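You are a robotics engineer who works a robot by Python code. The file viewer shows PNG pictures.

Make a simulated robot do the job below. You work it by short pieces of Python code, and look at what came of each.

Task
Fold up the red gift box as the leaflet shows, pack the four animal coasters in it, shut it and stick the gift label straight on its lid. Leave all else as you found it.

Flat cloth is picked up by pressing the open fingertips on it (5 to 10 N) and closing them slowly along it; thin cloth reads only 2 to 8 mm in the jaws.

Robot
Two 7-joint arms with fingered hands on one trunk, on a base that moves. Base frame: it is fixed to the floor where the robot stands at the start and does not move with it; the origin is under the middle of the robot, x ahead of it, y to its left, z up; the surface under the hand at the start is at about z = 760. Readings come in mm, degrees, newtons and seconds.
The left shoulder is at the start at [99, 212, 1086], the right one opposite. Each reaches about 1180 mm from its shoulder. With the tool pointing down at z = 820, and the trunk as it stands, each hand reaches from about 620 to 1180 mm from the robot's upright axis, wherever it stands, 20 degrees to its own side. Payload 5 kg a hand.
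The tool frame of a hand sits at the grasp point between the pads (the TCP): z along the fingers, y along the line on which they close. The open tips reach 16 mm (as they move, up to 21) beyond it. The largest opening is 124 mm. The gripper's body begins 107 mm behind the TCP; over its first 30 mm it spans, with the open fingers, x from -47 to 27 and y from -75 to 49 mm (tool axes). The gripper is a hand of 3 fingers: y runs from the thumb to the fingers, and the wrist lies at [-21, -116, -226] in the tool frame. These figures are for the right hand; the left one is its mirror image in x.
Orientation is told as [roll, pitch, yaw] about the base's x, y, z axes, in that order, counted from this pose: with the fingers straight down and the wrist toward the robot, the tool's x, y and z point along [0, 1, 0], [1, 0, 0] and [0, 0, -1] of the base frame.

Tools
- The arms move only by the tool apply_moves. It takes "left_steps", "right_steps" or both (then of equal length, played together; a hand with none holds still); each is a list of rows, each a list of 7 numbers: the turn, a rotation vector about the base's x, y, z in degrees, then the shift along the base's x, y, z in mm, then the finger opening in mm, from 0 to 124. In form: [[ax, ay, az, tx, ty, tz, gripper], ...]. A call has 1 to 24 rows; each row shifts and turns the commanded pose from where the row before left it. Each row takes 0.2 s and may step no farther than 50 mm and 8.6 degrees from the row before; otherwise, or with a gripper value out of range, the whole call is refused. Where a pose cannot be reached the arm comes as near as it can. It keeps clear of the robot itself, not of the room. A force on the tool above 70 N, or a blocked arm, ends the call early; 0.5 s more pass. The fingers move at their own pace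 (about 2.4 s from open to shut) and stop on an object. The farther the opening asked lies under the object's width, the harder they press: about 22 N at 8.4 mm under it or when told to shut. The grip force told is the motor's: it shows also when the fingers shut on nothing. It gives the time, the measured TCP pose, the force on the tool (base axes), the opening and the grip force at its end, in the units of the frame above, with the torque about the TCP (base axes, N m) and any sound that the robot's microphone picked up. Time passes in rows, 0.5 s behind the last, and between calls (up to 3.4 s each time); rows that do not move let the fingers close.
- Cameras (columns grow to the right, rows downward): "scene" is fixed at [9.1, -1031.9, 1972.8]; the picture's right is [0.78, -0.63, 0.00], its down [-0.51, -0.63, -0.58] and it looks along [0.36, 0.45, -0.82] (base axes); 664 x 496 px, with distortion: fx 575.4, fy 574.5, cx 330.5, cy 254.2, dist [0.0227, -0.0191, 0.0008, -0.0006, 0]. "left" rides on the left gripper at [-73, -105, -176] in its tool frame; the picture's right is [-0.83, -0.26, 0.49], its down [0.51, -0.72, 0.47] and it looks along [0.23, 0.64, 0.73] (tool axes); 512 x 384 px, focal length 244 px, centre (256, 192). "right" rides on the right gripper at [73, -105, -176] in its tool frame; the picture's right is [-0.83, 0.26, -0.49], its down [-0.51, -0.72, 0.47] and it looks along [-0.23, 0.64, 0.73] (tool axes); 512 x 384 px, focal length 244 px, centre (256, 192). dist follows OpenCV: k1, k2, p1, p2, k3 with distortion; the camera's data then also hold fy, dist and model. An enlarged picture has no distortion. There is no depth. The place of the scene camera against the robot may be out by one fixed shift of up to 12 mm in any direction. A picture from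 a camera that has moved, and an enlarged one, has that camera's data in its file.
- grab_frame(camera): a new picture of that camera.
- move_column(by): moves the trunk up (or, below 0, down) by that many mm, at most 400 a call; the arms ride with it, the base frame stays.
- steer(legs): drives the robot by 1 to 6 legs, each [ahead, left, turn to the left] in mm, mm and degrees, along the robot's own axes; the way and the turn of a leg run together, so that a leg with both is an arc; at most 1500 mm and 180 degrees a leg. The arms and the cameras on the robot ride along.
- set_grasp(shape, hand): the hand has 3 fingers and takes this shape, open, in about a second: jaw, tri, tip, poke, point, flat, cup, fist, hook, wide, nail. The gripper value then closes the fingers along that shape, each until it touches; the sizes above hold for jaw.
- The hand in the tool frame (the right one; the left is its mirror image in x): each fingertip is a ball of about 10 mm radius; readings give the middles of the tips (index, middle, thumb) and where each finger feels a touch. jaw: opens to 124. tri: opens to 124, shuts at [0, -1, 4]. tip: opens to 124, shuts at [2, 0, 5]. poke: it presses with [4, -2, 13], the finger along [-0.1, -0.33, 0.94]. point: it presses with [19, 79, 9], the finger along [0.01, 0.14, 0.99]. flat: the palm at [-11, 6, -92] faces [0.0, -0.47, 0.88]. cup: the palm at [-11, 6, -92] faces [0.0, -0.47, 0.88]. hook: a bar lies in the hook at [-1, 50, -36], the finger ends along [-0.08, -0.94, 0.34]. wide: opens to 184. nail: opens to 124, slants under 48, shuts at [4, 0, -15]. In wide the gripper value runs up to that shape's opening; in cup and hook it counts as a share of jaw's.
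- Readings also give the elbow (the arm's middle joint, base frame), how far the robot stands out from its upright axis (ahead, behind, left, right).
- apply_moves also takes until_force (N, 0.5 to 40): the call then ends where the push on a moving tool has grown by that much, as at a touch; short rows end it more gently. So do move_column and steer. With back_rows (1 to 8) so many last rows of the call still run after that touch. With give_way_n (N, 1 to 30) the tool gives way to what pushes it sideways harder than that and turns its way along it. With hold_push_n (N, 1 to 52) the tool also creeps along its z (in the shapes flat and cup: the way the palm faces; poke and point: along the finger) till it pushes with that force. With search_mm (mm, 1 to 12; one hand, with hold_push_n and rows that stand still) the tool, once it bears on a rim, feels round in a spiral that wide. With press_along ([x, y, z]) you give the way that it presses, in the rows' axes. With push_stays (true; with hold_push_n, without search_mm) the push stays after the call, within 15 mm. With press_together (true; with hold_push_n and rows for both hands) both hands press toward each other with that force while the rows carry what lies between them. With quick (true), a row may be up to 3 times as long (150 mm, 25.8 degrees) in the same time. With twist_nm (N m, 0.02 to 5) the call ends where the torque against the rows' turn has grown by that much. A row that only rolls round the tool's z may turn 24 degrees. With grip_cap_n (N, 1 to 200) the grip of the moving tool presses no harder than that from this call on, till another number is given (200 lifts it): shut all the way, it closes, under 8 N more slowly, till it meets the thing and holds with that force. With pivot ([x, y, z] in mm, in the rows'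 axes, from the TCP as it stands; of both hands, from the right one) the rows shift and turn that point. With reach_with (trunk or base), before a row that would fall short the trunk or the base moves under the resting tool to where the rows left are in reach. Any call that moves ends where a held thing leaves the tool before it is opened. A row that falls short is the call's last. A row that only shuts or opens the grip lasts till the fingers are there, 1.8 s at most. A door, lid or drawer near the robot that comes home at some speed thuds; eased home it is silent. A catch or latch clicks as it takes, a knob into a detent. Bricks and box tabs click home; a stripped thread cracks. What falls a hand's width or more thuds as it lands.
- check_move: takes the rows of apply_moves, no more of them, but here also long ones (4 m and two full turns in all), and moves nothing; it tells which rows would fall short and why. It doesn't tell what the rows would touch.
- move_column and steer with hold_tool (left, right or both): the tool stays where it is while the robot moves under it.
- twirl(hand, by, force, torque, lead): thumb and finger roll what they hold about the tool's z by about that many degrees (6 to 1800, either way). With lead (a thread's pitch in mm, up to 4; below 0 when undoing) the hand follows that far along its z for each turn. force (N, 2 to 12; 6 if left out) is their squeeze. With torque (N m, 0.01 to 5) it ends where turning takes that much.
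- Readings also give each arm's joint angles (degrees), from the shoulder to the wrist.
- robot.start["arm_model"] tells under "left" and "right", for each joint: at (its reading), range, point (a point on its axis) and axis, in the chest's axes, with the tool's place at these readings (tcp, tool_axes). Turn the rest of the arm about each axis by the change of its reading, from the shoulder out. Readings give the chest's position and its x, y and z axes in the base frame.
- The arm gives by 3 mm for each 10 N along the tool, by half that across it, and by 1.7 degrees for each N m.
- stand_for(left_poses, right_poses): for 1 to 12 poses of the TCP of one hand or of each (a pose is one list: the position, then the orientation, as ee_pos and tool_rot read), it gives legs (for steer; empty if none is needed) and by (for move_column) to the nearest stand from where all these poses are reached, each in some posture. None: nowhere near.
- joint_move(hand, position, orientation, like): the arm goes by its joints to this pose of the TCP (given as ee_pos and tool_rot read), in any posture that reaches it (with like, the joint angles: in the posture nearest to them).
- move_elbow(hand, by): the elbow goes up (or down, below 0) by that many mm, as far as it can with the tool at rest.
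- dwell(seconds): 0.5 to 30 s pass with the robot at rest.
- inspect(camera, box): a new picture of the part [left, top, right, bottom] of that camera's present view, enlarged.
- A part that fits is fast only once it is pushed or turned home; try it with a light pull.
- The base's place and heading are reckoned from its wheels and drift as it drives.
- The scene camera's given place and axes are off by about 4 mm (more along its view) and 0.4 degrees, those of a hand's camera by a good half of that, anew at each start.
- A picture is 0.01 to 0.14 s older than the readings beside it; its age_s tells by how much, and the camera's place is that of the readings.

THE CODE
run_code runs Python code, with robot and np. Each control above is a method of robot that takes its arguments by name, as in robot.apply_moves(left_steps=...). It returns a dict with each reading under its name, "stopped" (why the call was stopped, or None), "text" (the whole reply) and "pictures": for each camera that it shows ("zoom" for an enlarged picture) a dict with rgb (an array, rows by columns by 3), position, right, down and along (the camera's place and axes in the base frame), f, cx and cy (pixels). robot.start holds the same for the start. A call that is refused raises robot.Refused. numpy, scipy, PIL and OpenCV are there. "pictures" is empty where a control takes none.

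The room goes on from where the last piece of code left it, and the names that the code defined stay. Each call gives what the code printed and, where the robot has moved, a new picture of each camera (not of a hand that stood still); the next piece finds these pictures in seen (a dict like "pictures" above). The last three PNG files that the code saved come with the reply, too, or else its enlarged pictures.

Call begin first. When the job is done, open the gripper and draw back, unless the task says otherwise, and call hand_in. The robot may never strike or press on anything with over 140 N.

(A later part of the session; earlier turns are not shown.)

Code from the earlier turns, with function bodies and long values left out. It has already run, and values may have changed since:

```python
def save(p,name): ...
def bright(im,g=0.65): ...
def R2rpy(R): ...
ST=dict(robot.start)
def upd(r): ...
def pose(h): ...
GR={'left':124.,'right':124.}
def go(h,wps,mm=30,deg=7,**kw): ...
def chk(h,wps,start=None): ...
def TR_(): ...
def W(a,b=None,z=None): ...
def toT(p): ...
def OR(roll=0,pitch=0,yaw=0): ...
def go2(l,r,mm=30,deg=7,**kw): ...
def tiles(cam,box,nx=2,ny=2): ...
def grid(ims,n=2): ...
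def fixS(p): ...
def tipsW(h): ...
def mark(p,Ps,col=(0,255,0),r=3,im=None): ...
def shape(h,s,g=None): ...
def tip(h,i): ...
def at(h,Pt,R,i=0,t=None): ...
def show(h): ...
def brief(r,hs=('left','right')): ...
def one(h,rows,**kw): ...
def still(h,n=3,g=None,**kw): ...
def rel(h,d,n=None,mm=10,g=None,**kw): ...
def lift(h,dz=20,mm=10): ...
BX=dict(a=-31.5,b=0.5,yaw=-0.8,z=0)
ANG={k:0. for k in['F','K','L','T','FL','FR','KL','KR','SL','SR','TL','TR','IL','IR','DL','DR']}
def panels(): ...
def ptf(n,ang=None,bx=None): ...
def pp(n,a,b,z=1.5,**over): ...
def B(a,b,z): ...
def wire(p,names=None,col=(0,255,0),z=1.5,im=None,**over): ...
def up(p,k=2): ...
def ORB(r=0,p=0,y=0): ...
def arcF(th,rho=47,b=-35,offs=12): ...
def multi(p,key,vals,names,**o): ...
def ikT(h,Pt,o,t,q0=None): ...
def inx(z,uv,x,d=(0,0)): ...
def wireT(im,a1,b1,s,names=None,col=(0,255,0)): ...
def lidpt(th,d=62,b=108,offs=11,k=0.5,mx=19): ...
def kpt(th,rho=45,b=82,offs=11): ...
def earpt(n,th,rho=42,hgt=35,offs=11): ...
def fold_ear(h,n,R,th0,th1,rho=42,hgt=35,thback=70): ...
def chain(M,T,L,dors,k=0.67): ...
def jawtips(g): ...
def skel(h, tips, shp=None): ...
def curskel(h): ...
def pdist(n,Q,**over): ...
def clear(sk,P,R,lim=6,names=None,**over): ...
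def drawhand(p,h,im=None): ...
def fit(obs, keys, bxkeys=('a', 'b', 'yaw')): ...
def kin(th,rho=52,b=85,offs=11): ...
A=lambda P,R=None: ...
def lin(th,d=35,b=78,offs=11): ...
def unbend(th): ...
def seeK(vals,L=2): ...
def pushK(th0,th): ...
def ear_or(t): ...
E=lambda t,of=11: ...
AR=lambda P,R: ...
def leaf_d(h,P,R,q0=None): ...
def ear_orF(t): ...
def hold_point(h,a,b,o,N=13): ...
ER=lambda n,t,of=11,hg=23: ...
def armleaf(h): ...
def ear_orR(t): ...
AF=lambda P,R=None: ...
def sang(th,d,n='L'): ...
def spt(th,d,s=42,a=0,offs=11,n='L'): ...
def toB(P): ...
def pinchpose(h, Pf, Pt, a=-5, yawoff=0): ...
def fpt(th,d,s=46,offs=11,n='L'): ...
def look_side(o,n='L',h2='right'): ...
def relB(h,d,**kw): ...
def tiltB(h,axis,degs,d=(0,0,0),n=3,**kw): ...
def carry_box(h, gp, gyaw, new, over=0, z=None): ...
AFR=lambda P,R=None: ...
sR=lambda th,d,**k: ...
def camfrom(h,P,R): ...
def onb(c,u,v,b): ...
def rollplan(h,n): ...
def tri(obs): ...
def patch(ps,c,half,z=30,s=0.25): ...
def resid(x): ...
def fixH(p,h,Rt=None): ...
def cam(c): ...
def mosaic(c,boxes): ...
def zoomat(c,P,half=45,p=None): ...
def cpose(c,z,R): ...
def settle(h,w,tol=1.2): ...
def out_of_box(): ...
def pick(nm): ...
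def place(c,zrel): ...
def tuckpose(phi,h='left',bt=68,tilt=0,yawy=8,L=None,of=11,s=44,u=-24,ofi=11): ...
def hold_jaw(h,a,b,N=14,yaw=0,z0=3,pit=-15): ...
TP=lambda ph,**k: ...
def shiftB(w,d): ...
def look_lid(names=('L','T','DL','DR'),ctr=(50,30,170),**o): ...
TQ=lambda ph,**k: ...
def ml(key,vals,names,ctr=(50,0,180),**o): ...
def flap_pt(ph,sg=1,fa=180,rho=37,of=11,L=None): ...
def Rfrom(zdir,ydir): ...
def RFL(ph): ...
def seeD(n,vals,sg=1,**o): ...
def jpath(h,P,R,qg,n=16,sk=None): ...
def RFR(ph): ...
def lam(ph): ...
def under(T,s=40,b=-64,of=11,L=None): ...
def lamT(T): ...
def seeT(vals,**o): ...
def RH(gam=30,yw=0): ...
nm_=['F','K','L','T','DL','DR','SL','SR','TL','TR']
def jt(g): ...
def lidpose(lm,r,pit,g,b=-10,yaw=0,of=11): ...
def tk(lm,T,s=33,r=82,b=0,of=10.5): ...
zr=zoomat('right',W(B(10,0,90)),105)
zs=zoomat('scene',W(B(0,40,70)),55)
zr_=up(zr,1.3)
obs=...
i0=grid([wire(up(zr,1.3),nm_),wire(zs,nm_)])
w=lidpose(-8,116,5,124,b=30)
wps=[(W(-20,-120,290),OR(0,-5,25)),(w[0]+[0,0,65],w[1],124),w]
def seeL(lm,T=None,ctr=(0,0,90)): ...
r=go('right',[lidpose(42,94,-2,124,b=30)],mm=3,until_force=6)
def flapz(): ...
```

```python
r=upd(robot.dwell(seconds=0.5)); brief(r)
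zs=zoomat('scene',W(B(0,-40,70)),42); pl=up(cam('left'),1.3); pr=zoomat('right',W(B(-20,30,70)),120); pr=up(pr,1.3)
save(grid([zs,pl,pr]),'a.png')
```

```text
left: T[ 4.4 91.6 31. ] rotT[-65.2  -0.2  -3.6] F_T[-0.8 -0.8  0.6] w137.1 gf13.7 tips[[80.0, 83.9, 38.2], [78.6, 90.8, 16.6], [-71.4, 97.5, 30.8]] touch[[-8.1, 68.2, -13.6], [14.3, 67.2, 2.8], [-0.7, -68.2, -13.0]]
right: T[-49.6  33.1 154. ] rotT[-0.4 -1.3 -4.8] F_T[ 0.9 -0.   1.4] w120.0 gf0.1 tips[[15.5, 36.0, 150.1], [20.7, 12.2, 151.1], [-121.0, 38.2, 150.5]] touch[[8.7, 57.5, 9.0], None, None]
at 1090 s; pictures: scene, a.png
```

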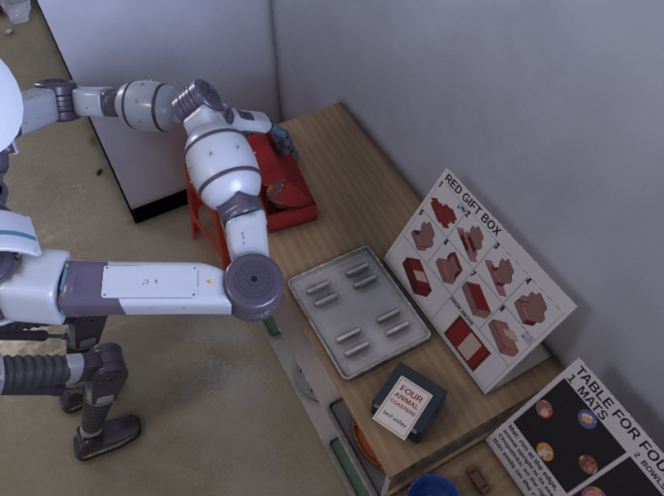

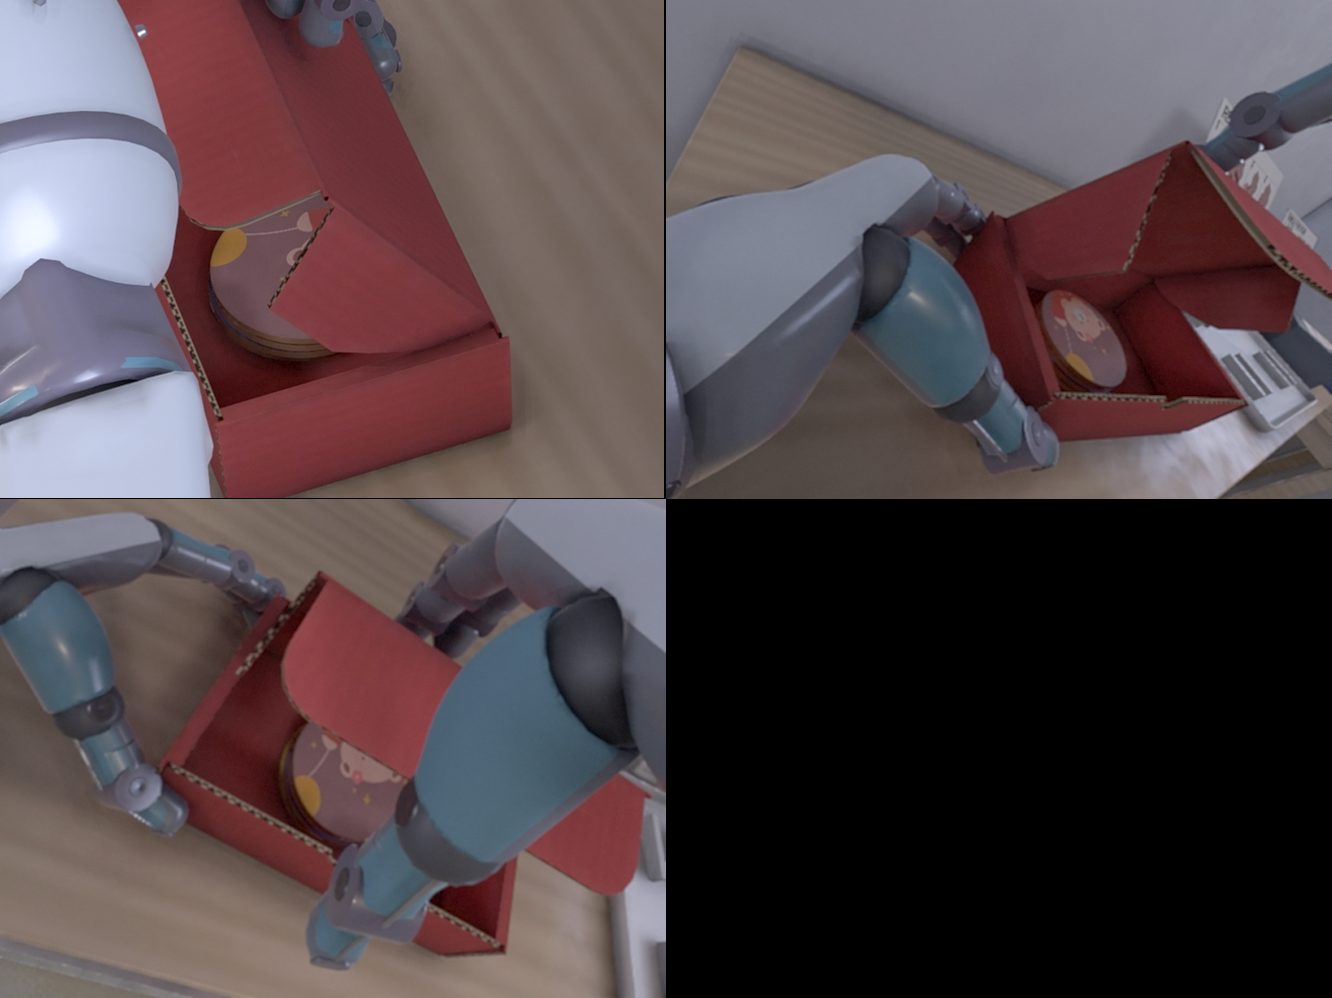

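```python
ANG['L']=40
obs=[(zs,'F',-129,-104,219,415),(zs,'B',68,-109,510,428),(zs,'L',258,-98,329,204),(zs,'DR',232,-151,274,304),
(pl,'F',-129,104,1057-666,396),(pl,'F',-129,-104,1243-666,402),(pl,'L',258,98,1187-666,145),(pl,'DL',232,151,1126-666,269),(pl,'DR',232,-151,1287-666,331),
(pr,'F',-129,104,170,767-499),(pr,'F',-129,-104,503,950-499),(pr,'L',258,98,322,574-499),(pr,'DL',232,151,238,672-499)]
fit(obs,['L','DL','DR','F'])
save(grid([wire(z,nm_) for z in (zs,pl,pr)]),'a.png')
print([toB(toT(x)).round(1) for x in tipsW('right')],[toB(toT(x)).round(1) for x in tipsW('left')])
```

```text
{'a': np.float64(-12.6), 'b': np.float64(-6.2), 'yaw': np.float64(-7.3), 'L': np.float64(34.3), 'DL': np.float64(86.2), 'DR': np.float64(87.2), 'F': np.float64(93.9)} [-1.3  1.2 -1.1  2.4  0.1 -2.3 -1.8  2.1  1.1  0.2  0.3 -0.9  0.  -1.9 -1.1  0.5 -2.2 -0.3  1.1  1.2 -0.2 -1.8 -0.3 -1.4 -0.1  1. ]
[array([ 22.5,  45.5, 150.1]), array([ 30.7,  22.5, 151.1]), array([-113.2,   30.2,  150.5])] [array([ 80.4, 101.1,  38.2]), array([ 78.1, 107.9,  16.6]), array([-71.6,  95.4,  30.8])]
at 1090 s; pictures: a.png
```

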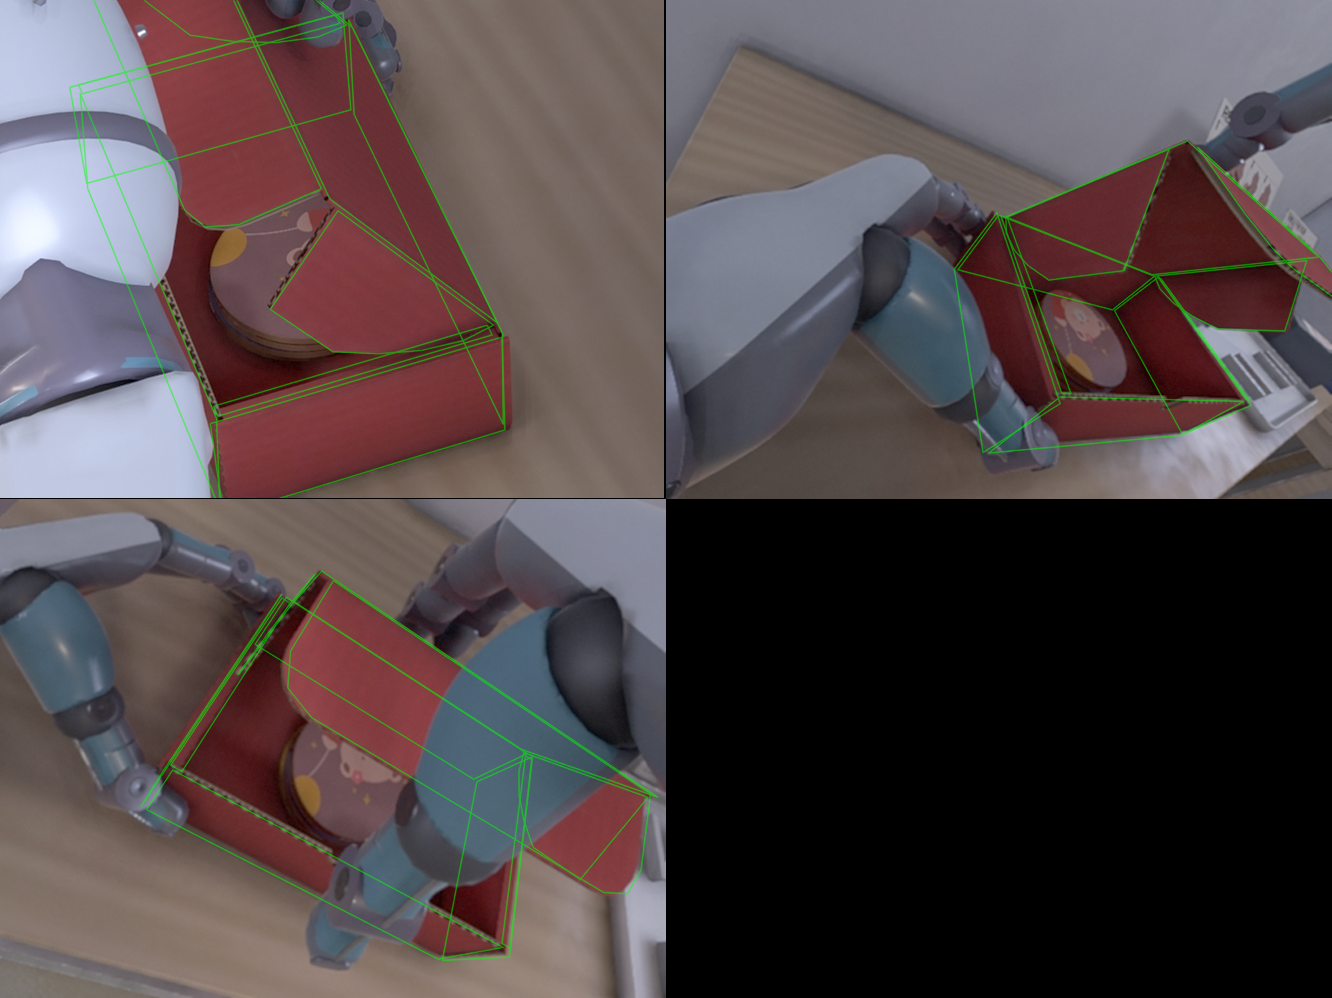

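```python
ANG['DL']=87;ANG['DR']=87; BX['a']=-11.5; ANG['F']=92; ANG['K']=90; ANG['L']=33
for lm,r_,pit in [(37,92,-4),(43,90,-8),(50,87,-11),(57,84,-13)]:
    w=lidpose(lm,r_,pit,124,b=32)
    r=go('right',[w],mm=3,deg=2,until_force=7)
    if r['stopped']: break
zs=zoomat('scene',W(B(0,-40,70)),42); pl=up(cam('left'),1.3); pr=up(zoomat('right',W(B(-20,30,70)),120),1.3)
save(grid([wire(z,nm_,L=lm) for z in (zs,pl,pr)]),'a.png')
```

```text
right: T[-55.9  36.7 148.4] rotT[ 0.5 -3.9 -6.8] F_T[1.1 0.8 2.6] w121.5 gf0.0 tips[[4.2, 37.3, 145.1], [13.7, 13.4, 148.6], [-126.9, 44.3, 141.6]] touch[[8.3, 53.0, 12.2], None, None]

right: T[-65.2  35.2 134.5] rotT[-0.4 -7.9 -7.5] F_T[1.2 0.4 1.9] w116.4 gf0.1 tips[[-2.7, 35.2, 136.9], [3.9, 11.1, 139.9], [-135.5, 43.5, 122.8]] touch[[8.1, 55.9, 11.7], None, None]

right: T[-71.1  37.6 122.5] rotT[ -0.  -11.   -7.6] F_T[ 1.4 -0.9  2.5] w116.9 gf0.0 tips[[-10.3, 37.9, 128.6], [-2.5, 13.4, 131.7], [-140.7, 46.0, 107.0]] touch[[8.8, 55.2, 11.4], None, None]

right: T[-75.8  38.  111. ] rotT[  0.2 -13.2  -7.6] F_T[ 1.  -0.7  2.1] w115.8 gf0.0 tips[[-12.6, 38.5, 119.1], [-7.5, 13.8, 122.8], [-144.7, 46.3, 92.8]] touch[[8.9, 56.2, 11.1], None, None]
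at 1097 s; pictures: scene, right, a.png
```

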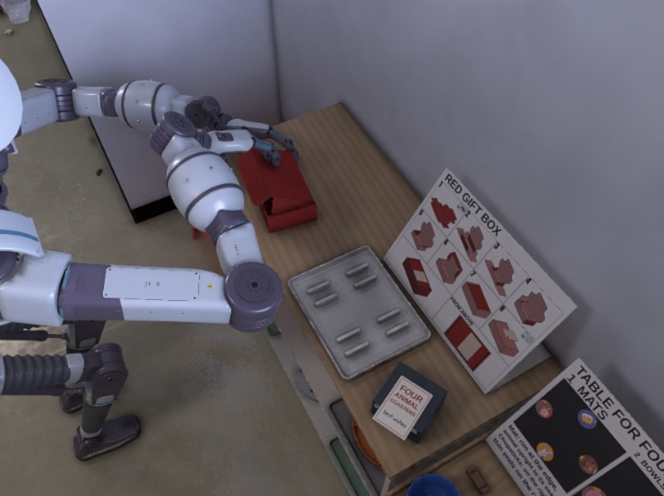

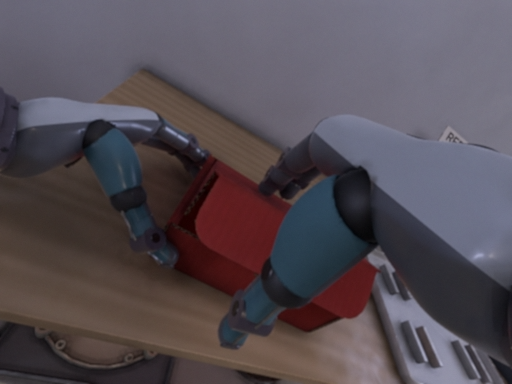

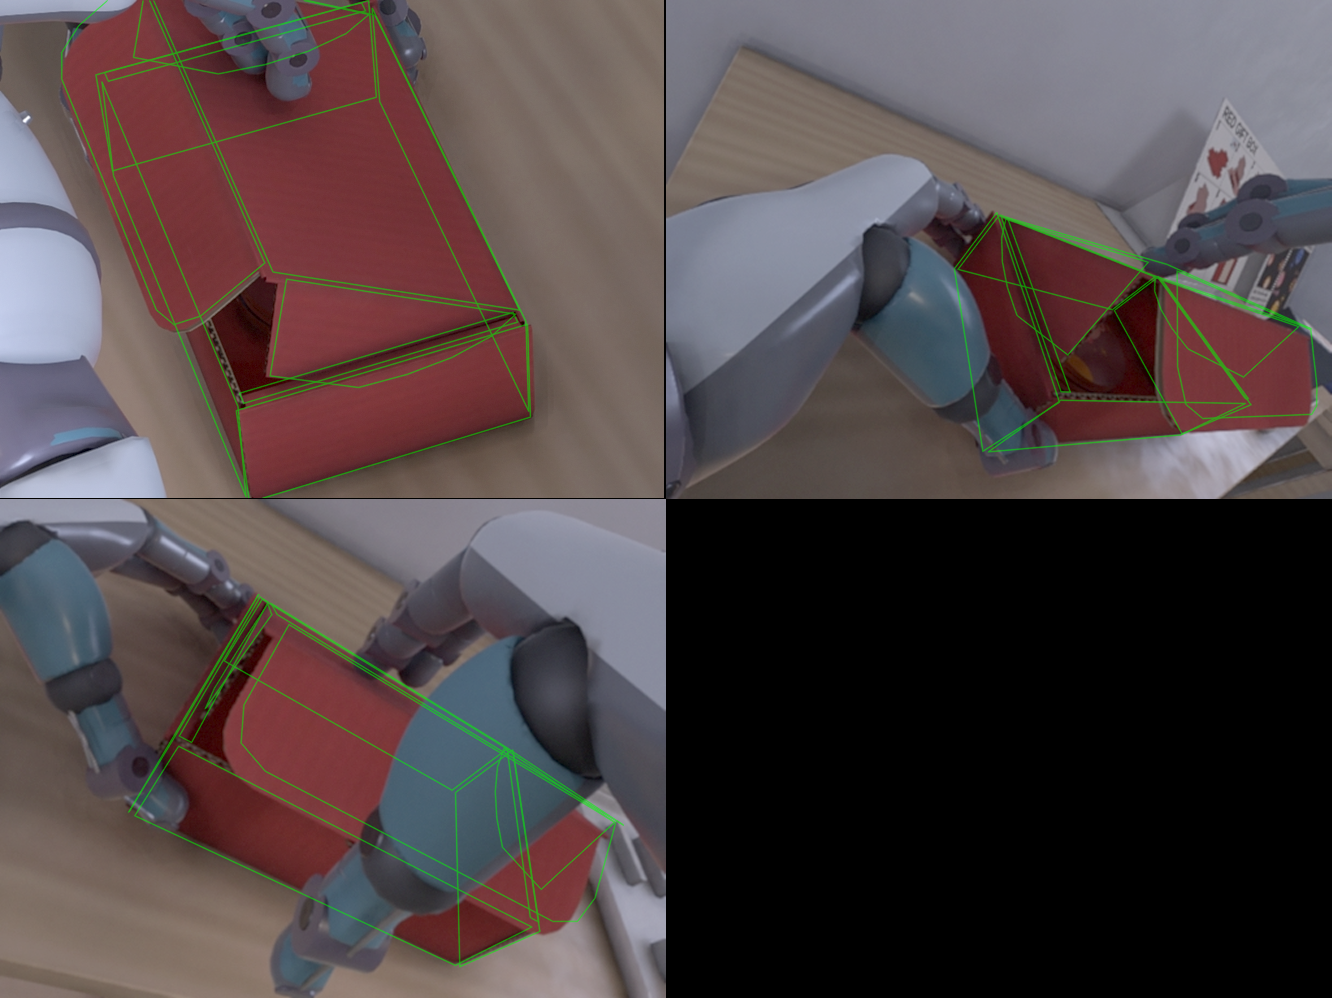

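```python
ANG['L']=59; ANG['T']=67
r=still('left',6,g=184,grip_cap_n=200); print(ST['left_fingertips'])
sk=curskel('left'); t0=tip('left',0)
Rw=RH(28,-27)
wps=[(at('left',B(98,85,44),RH(27,-12),t=t0),RH(27,-12)),(at('left',B(92,55,44),Rw,t=t0),Rw),(at('left',B(77,55,44),Rw,t=t0),Rw)]
for w in wps: print(clear(sk,*w,10),leaf_d('left',*w)[:2],leaf_d('left',*w)[3:])
print(chk('left',wps)[:200])
zs=zoomat('scene',W(B(0,-40,70)),42); pl=up(cam('left'),1.3); pr=up(zoomat('right',W(B(-20,30,70)),120),1.3)
save(grid([wire(z,nm_) for z in (zs,pl,pr)]),'a.png')
```

```text
left: T[ 5.1 91.  31. ] rotT[-65.2  -0.1  -3.6] F_T[0.  0.9 1.5] w183.6 gf0.0 tips[[106.3, 98.7, 46.9], [108.7, 107.1, 24.7], [-96.4, 114.8, 38.8]] touchNone

[[-8.4, 100.5, -19.4], [15.4, 102.3, -17.8], [0.0, -102.8, -19.1]]
{} (0, 49) (array([-42., 323., 111.]), array([-430.,  529.,   52.]))
{'idx1-SL': 5, 'idx1-K': 7, 'idx1-KL': 8, 'idx1-TL': 9} (0, 50) (array([ 19., 320., 115.]), array([-382.,  505.,   74.]))
{'idx1-SL': -6, 'idx1-K': -5, 'idx1-KL': -3, 'idx1-TL': -3, 'idx2-K': -2, 'idx3-K': -2, 'idx2-L': -1, 'idx1-L': -1, 'idx1-DL': -1, 'idx2-KL': 1, 'idx2-SL': 1, 'idx1-IL': 1, 'idx2-DL': 1, 'idx2-TL': 3, 'idx2-IL': 3, 'mid3-K': 5, 'idx3-L': 7} (0, 52) (array([  4., 322., 115.]), array([-396.,  504.,   57.]))
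every row is in reach
left fingertips at the last pose, as now bent (base frame): [[637.0, -96.0, 804.0], [645.0, -89.0, 781.0], [494.0, 51.0, 796.0]]
at 1105 s; pictures: scene, left, a.png
```

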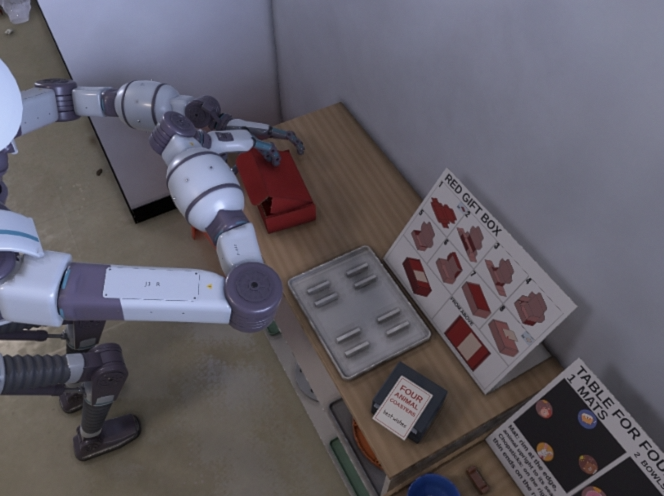

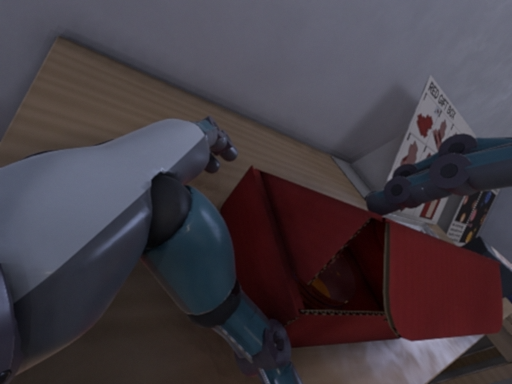

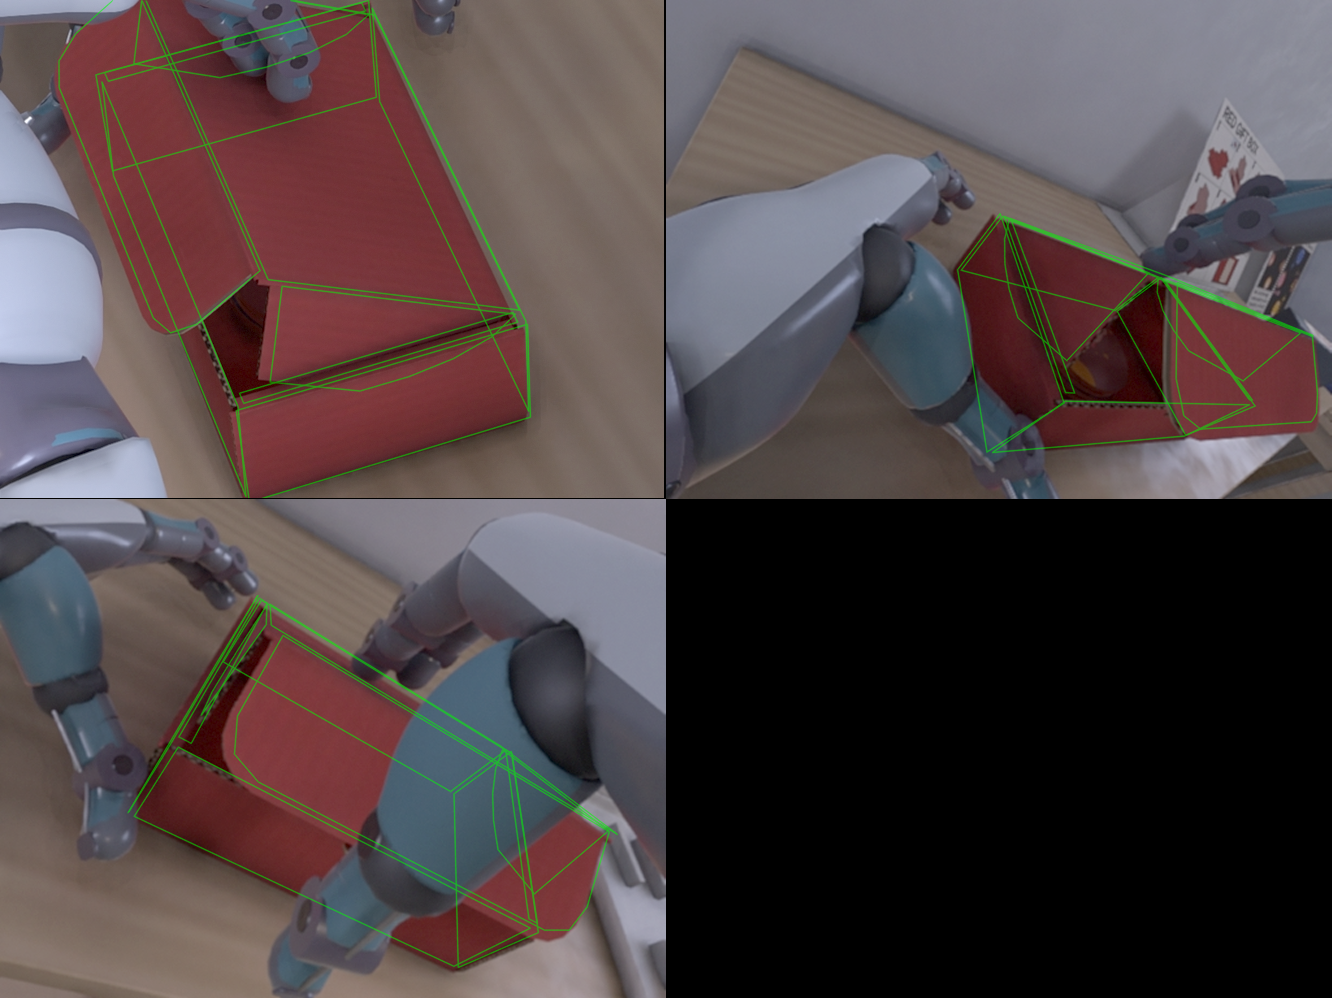

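```python
BX['a']=-13.5; ANG['F']=90.5; ANG['L']=58
Rw=RH(28,-36)
wps=[(at('left',B(102,90,44),RH(27,-15),t=t0),RH(27,-15)),(at('left',B(94,52,44),Rw,t=t0),Rw),(at('left',B(78,52,44),Rw,t=t0),Rw)]
for w in wps: print(clear(sk,*w,10),leaf_d('left',*w)[:2])
r=go('left',wps[:2],mm=8,deg=4,quiet=True); r=go('left',wps[2:],mm=2,until_force=1.5)
print([toB(toT(x)).round(1) for x in tipsW('left')])
zs=zoomat('scene',W(B(0,-20,70)),50); pl=up(cam('left'),1.3); pr=up(zoomat('right',W(B(-20,30,70)),120),1.3)
save(grid([wire(z,nm_) for z in (zs,pl,pr)]),'a.png')
```

```text
{} (0, 52)
{} (0, 42)
{'idx3-K': -1, 'idx1-SL': 1, 'idx1-K': 3, 'idx1-L': 4, 'idx1-KL': 4, 'idx1-TL': 4, 'idx2-K': 5, 'idx1-DL': 6, 'mid3-K': 7, 'idx2-L': 7, 'idx1-IL': 7, 'idx2-SL': 10, 'idx2-DL': 10} (0, 44)
left: T[-12.   95.1  27.6] rotT[-61.4  -0.1 -43.6] F_T[ 0.4 -0.4  1.2] w183.7 gf0.0 tips[[69.8, 35.2, 44.4], [78.0, 41.2, 22.8], [-74.9, 178.1, 36.6]] touchNone

[array([77.3, 51.7, 44.4]), array([84.7, 58.7, 22.8]), array([-84.4, 175. ,  36.6])]
at 1112 s; pictures: scene, left, a.png
```

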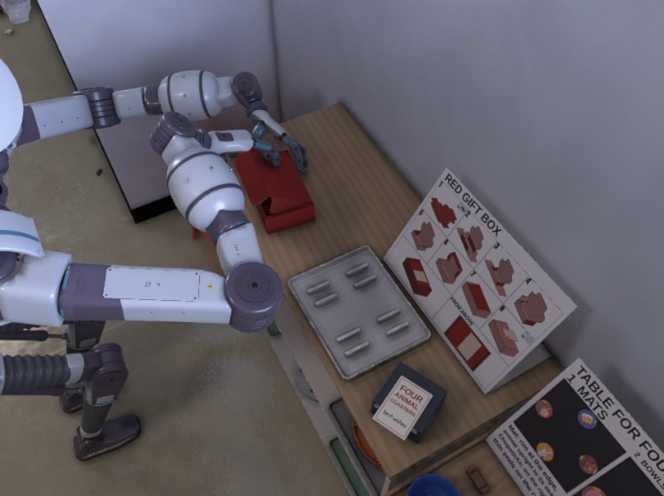

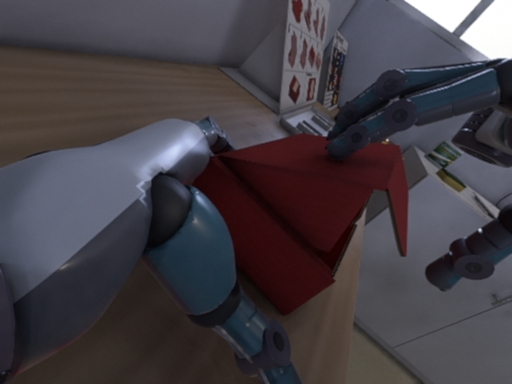

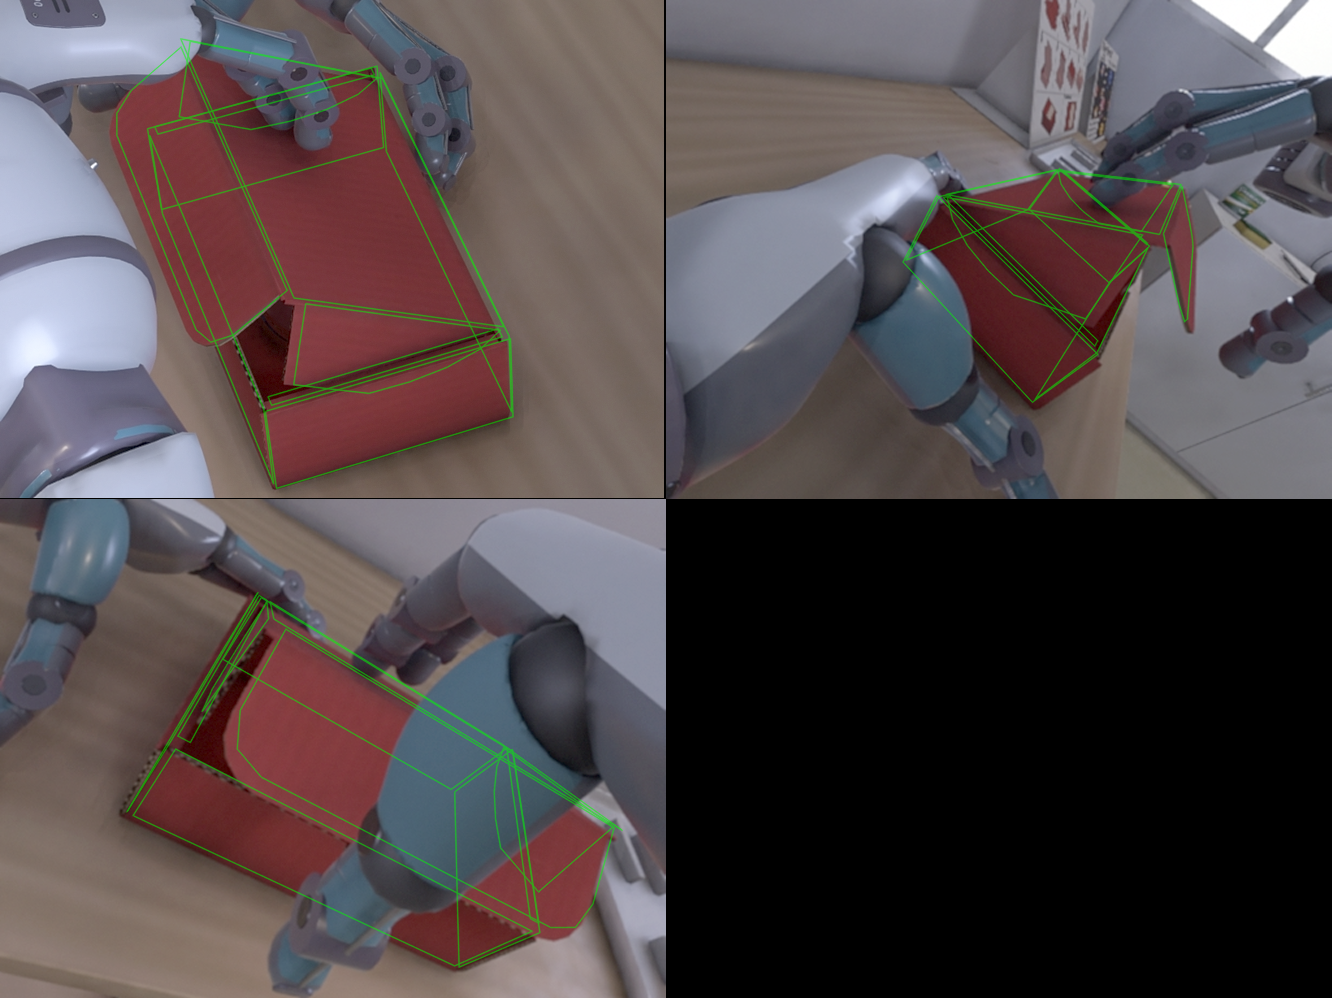

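```python
bb=34
w0=tk(58,58,s=37,r=84,b=bb); print(w0[2],R2rpy(TR_().T@w0[1]))
p1=R2rpy(TR_().T@w0[1])[1]
wps=[lidpose(58,84,-13+(p1+13)*min(1,f*1.5),round(116+(w0[2]-116)*f,1),b=bb) for f in np.linspace(0,1,11)[1:]]
for w in wps[::3]: print(clear(skel('right',jawtips(w[2])),w[0],w[1],6))
r=go('right',wps,mm=5,deg=3,until_force=None) if False else go('right',wps,mm=4,deg=3)
r=still('right',2)
def side(L,Ts,**o):
    z=up(zoomat('left',W(B(-62,60,90)),62),1.3); return z,multi(z,'T',Ts,['T','F','L'],L=L,**o)
z,im=side(58,[60,68,76]); zs=zoomat('scene',W(B(0,-20,70)),50)
save(grid([im,wire(zs,nm_)]),'a.png')
```

```text
63.2 [ 0.   4.5 -7.3]
{'idx3-L': 0, 'mid3-L': 0}
{'idx3-L': 0, 'mid3-L': 0}
{'idx3-L': 0, 'mid3-L': 0}
{'idx3-L': 0, 'mid3-L': 0, 'thb3-T': 5}
right: T[-48.6  37.6 128.9] rotT[ 0.1  4.6 -7. ] F_T[-0.3 -0.2 -0.6] w98.2 gf4.7 tips[[6.5, 38.5, 118.5], [9.1, 15.7, 118.7], [-102.4, 45.0, 128.6]] touch[[7.5, 50.4, 12.9], None, None]
stopped in row 12 (right hand): the held thing left the tool; the commanded pose is now the measured one
right: T[-48.6  37.6 129. ] rotT[ 0.1  4.6 -7. ] F_T[0.4 0.5 1.1] w86.5 gf5.4 tips[[4.1, 38.7, 119.9], [4.8, 16.0, 119.6], [-98.9, 43.5, 129.1]] touch[[7.9, 46.6, 11.6], None, [-0.6, -43.7, 11.5]]
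at 1118 s; pictures: scene, right, a.png
```

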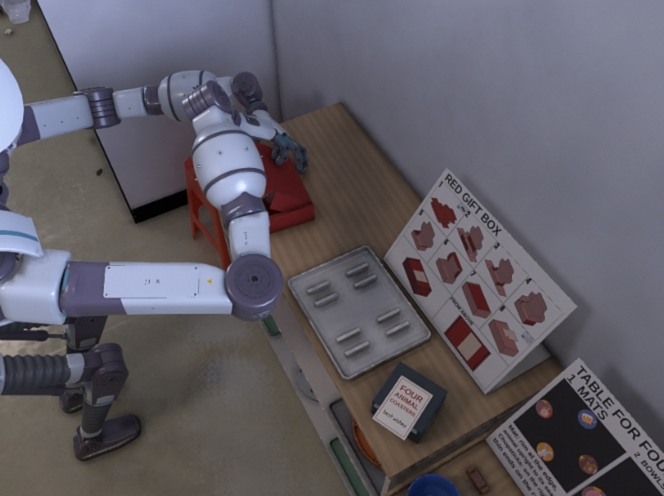

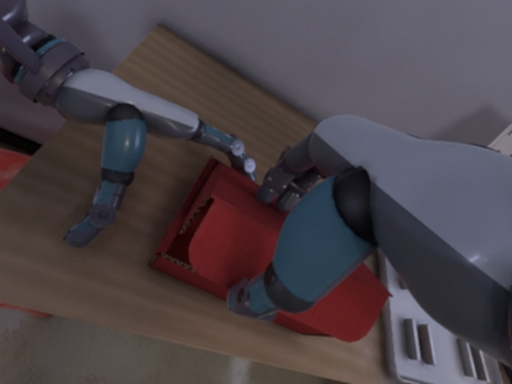

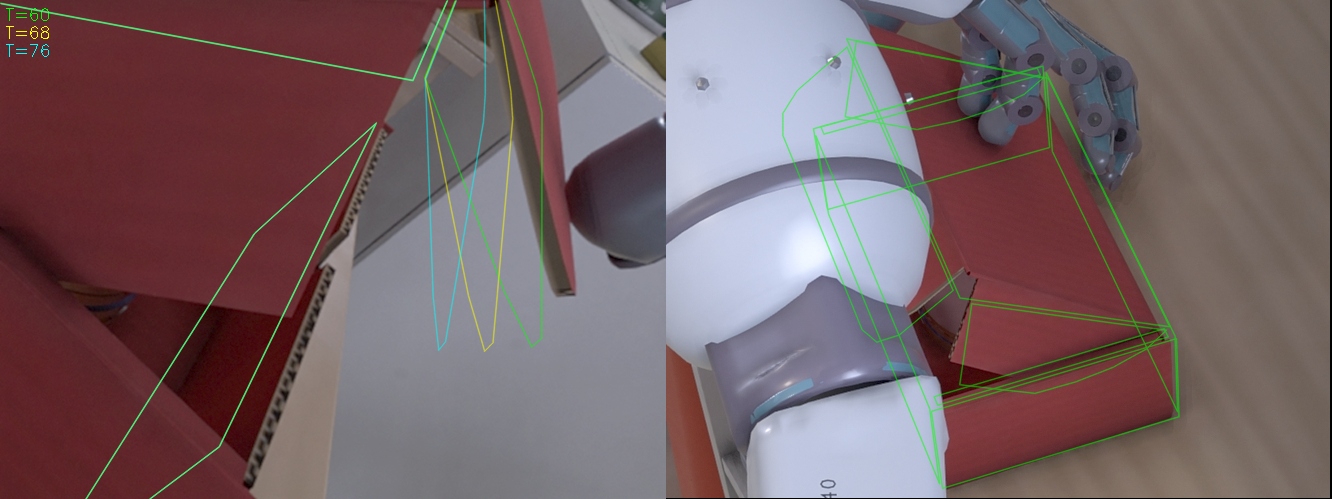

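```python
print(GR)
r=still('right',5); print(ST['right_fingertips'],[toB(toT(x)).round(1) for x in tipsW('right')])
def views():
    return zoomat('scene',W(B(0,-20,70)),50), up(zoomat('left',W(B(-45,60,90)),95),1.3), up(zoomat('right',W(B(-20,30,70)),120),1.3)
V=views(); save(grid([multi(v,'L',[52,58],['L','T','F','DL','DR']) for v in V]),'a.png')
```

```text
{'left': 184.0, 'right': 63.2}
right: T[-48.7  37.6 129.1] rotT[ 0.1  4.6 -7. ] F_T[0.5 0.5 1. ] w65.4 gf5.1 tips[[-6.4, 41.0, 120.2], [-5.1, 16.8, 119.3], [-88.3, 42.6, 127.9]] touch[[7.9, 36.4, 11.7], None, [0.9, -33.0, 11.1]]

[[8.5, 42.1, 5.6], [-15.4, 46.4, 6.1], [0.1, -39.7, 4.4]] [array([  1. ,  47.7, 120.2]), array([  5.4,  23.9, 119.3]), array([-80.4,  38.9, 127.9])]
at 1120 s; pictures: scene, right, a.png
```

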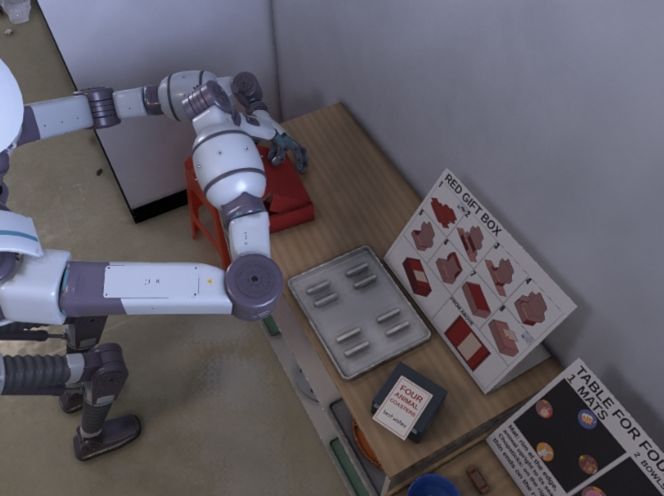

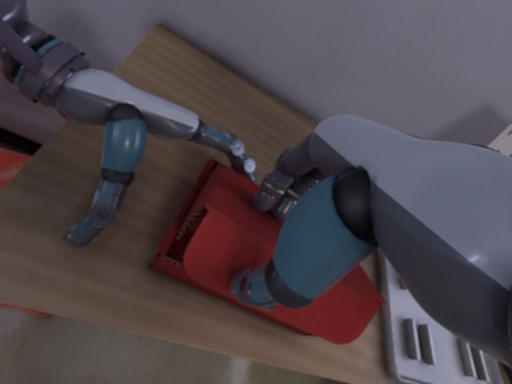

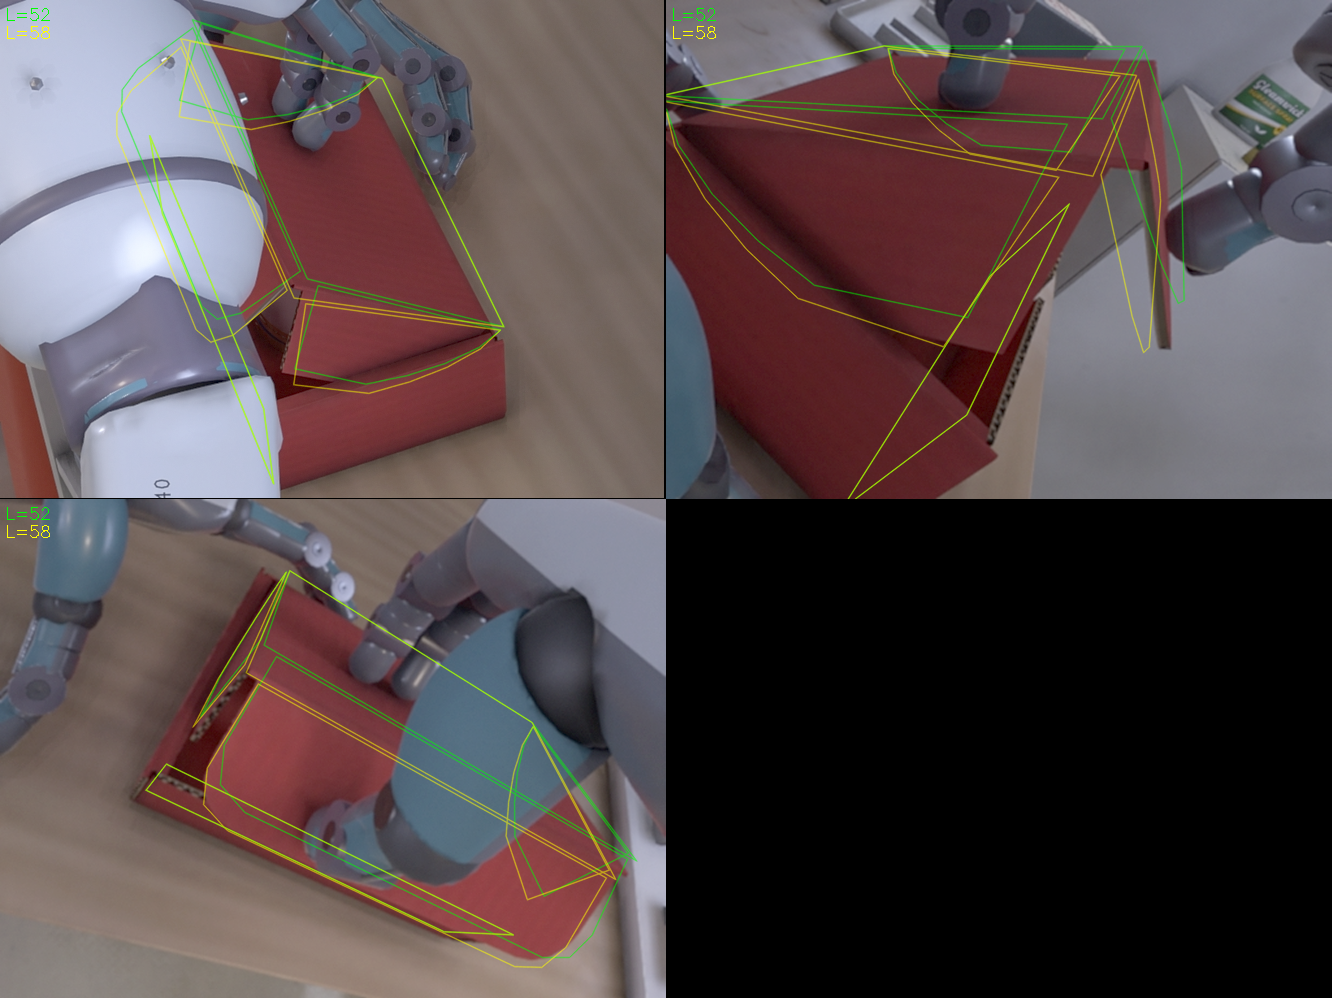

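```python
zs,zl,zr=V
obs=[(zs,'B',68,-109,505,417),(zs,'L',258,-98,298,287),(zs,'DR',232,-151,283,371),(zs,'K',129,-104,497,338),
(zl,'L',258,98,1146-666,165),(zl,'T',313,73,1163-666,348),(zl,'DL',232,151,1003-666,351),(zl,'F',-129,104,990-666,441),(zl,'L',258,-98,1155-666,62),
(zr,'F',-129,104,158,777-499),(zr,'DL',232,151,194,738-499),(zr,'L',258,98,250,672-499),(zr,'K',129,104,270,572-499),(zr,'L',258,-98,626,872-499)]
fit(obs,['L','T','F'])
save(grid([wire(v,nm_) for v in V]),'a.png')
def inpanel(n,X):
    R,t=ptf(n); return ((toT(X)-t)@R).round(1)
tw=tipsW('right'); print(inpanel('L',tw[0]),inpanel('L',tw[1]),inpanel('T',tw[2]),[toB(toT(x)).round(1) for x in tipsW('left')])
```

```text
{'a': np.float64(-21.4), 'b': np.float64(-3.9), 'yaw': np.float64(-5.8), 'L': np.float64(53.2), 'T': np.float64(77.9), 'F': np.float64(93.2)} [-0.5  0.5 -2.3 -1.2  0.4  1.7 -0.1 -2.  -1.5 -0.7  0.1 -2.8 -2.4  0.4 -0.4 -1.5 -2.3 -1.4 -0.2  1.4 -3.1  0.5 -1.1  0.3 -0.7  1.7  2.6  1.8]
[206.   46.1  -7. ] [202.4  22.2  -8.5] [293.8  39.5  -7.6] [array([86.8, 48.1, 44.2]), array([94.4, 54.9, 22.5]), array([-71.4, 175.7,  36.6])]
at 1120 s; pictures: a.png
```

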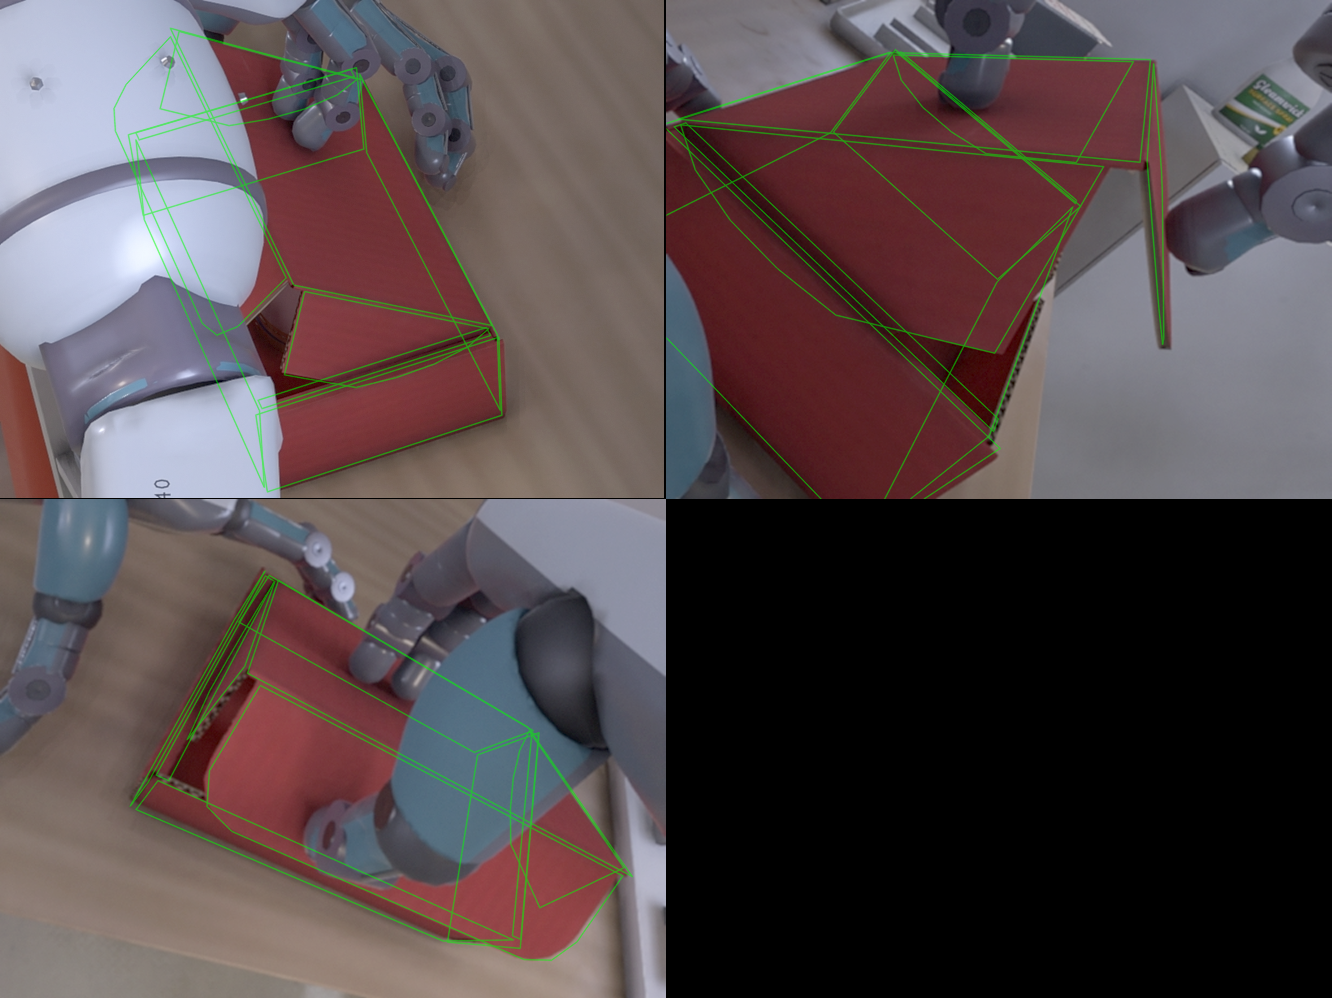

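```python
r=relB('left',[-9.5,-4,0],mm=2,until_force=2); print([toB(toT(x)).round(1) for x in tipsW('left')])
def tk(lm,T,s=33,r=78,b=38,of=9.2,off=9.3,lag=2.0):
    Pt=pp('T',258+s,b,1.5-of,L=lm,T=T); Pf=pp('L',129+r,b,1.5-off,L=lm); d=toB(Pf)-toB(Pt); D=np.hypot(d[0],d[2])
    pit=-np.degrees(np.arctan2(d[2],d[0]))+np.degrees(1.3/D); R=ORB(0,pit,0); g=D-17.5
    tt=np.array([0,-D/2+1.5,4.4])
    return (W(Pt)-R@tt,R,round(float(g-lag),1))
w=tk(53.2,77.9,s=35.8,r=76,b=39.5); print(toT(w[0]),R2rpy(TR_().T@w[1]),w[2],toT(pose('right')[0]))
for lm,T,s in [(56,88,35),(59,98,34),(61,108,33)]:
    w=tk(lm,T,s); print(toT(w[0]),R2rpy(TR_().T@w[1]),w[2])
    r=go('right',[w],mm=2,deg=1.5,quiet=True); r=still('right',2)
V=views(); save(grid([multi(v,'T',[100,108],['L','T','F'],L=61) for v in V]),'a.png')
```

```text
left: T[-22.9  93.4  28. ] rotT[-61.4   0.  -43.6] F_T[ 0.2 -0.3  0.2] w183.7 gf0.0 tips[[58.8, 33.5, 44.7], [67.0, 39.5, 23.0], [-85.8, 176.4, 37.1]] touch[[-11.3, 93.6, -14.1], None, None]

[array([76.1, 45.3, 44.7]), array([83.6, 52.1, 23. ]), array([-82.2, 172.9,  37.1])]
[-48.2  38.5 127.9] [ 0.   6.2 -5.8] 63.8 [-48.6  37.7 129. ]
[-50.4  37.3 121.1] [ 0.  -0.9 -5.8] 58.1
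right: T[-52.4  37.6 122.2] rotT[-0.4 -0.7 -6. ] F_T[ 0.5 -0.   3.2] w58.3 gf0.1 tips[[-13.9, 41.5, 117.9], [-14.7, 18.4, 117.9], [-91.6, 42.4, 118.8]] touch[None, [-12.2, 37.3, 17.4], [-0.4, -33.1, 10.3]]

[-50.9  37.3 113.9] [-0.  -6.9 -5.8] 53.6
right: T[-49.4  38.5 113.9] rotT[ 0.4 -7.1 -5.7] F_T[-1.5  1.1  1.9] w52.7 gf0.7 tips[[-13.0, 42.7, 113.9], [-15.3, 19.5, 114.3], [-86.3, 41.8, 104.9]] touch[None, [-19.5, 31.8, 14.8], [-0.2, -30.2, 9.3]]

[-50.   37.2 109.1] [  0.  -11.7  -5.8] 48.8
right: T[-51.6  37.1 109.6] rotT[ -0.3 -11.7  -5.6] F_T[-1.9  0.4  1. ] w49.2 gf0.2 tips[[-16.8, 41.4, 112.0], [-18.1, 18.2, 111.6], [-86.8, 40.0, 99.0]] touch[None, None, [-0.5, -29.0, 9.1]]
stopped in row 2 (right hand): the held thing left the tool; the commanded pose is now the measured one
at 1128 s; pictures: scene, right, left, a.png
```

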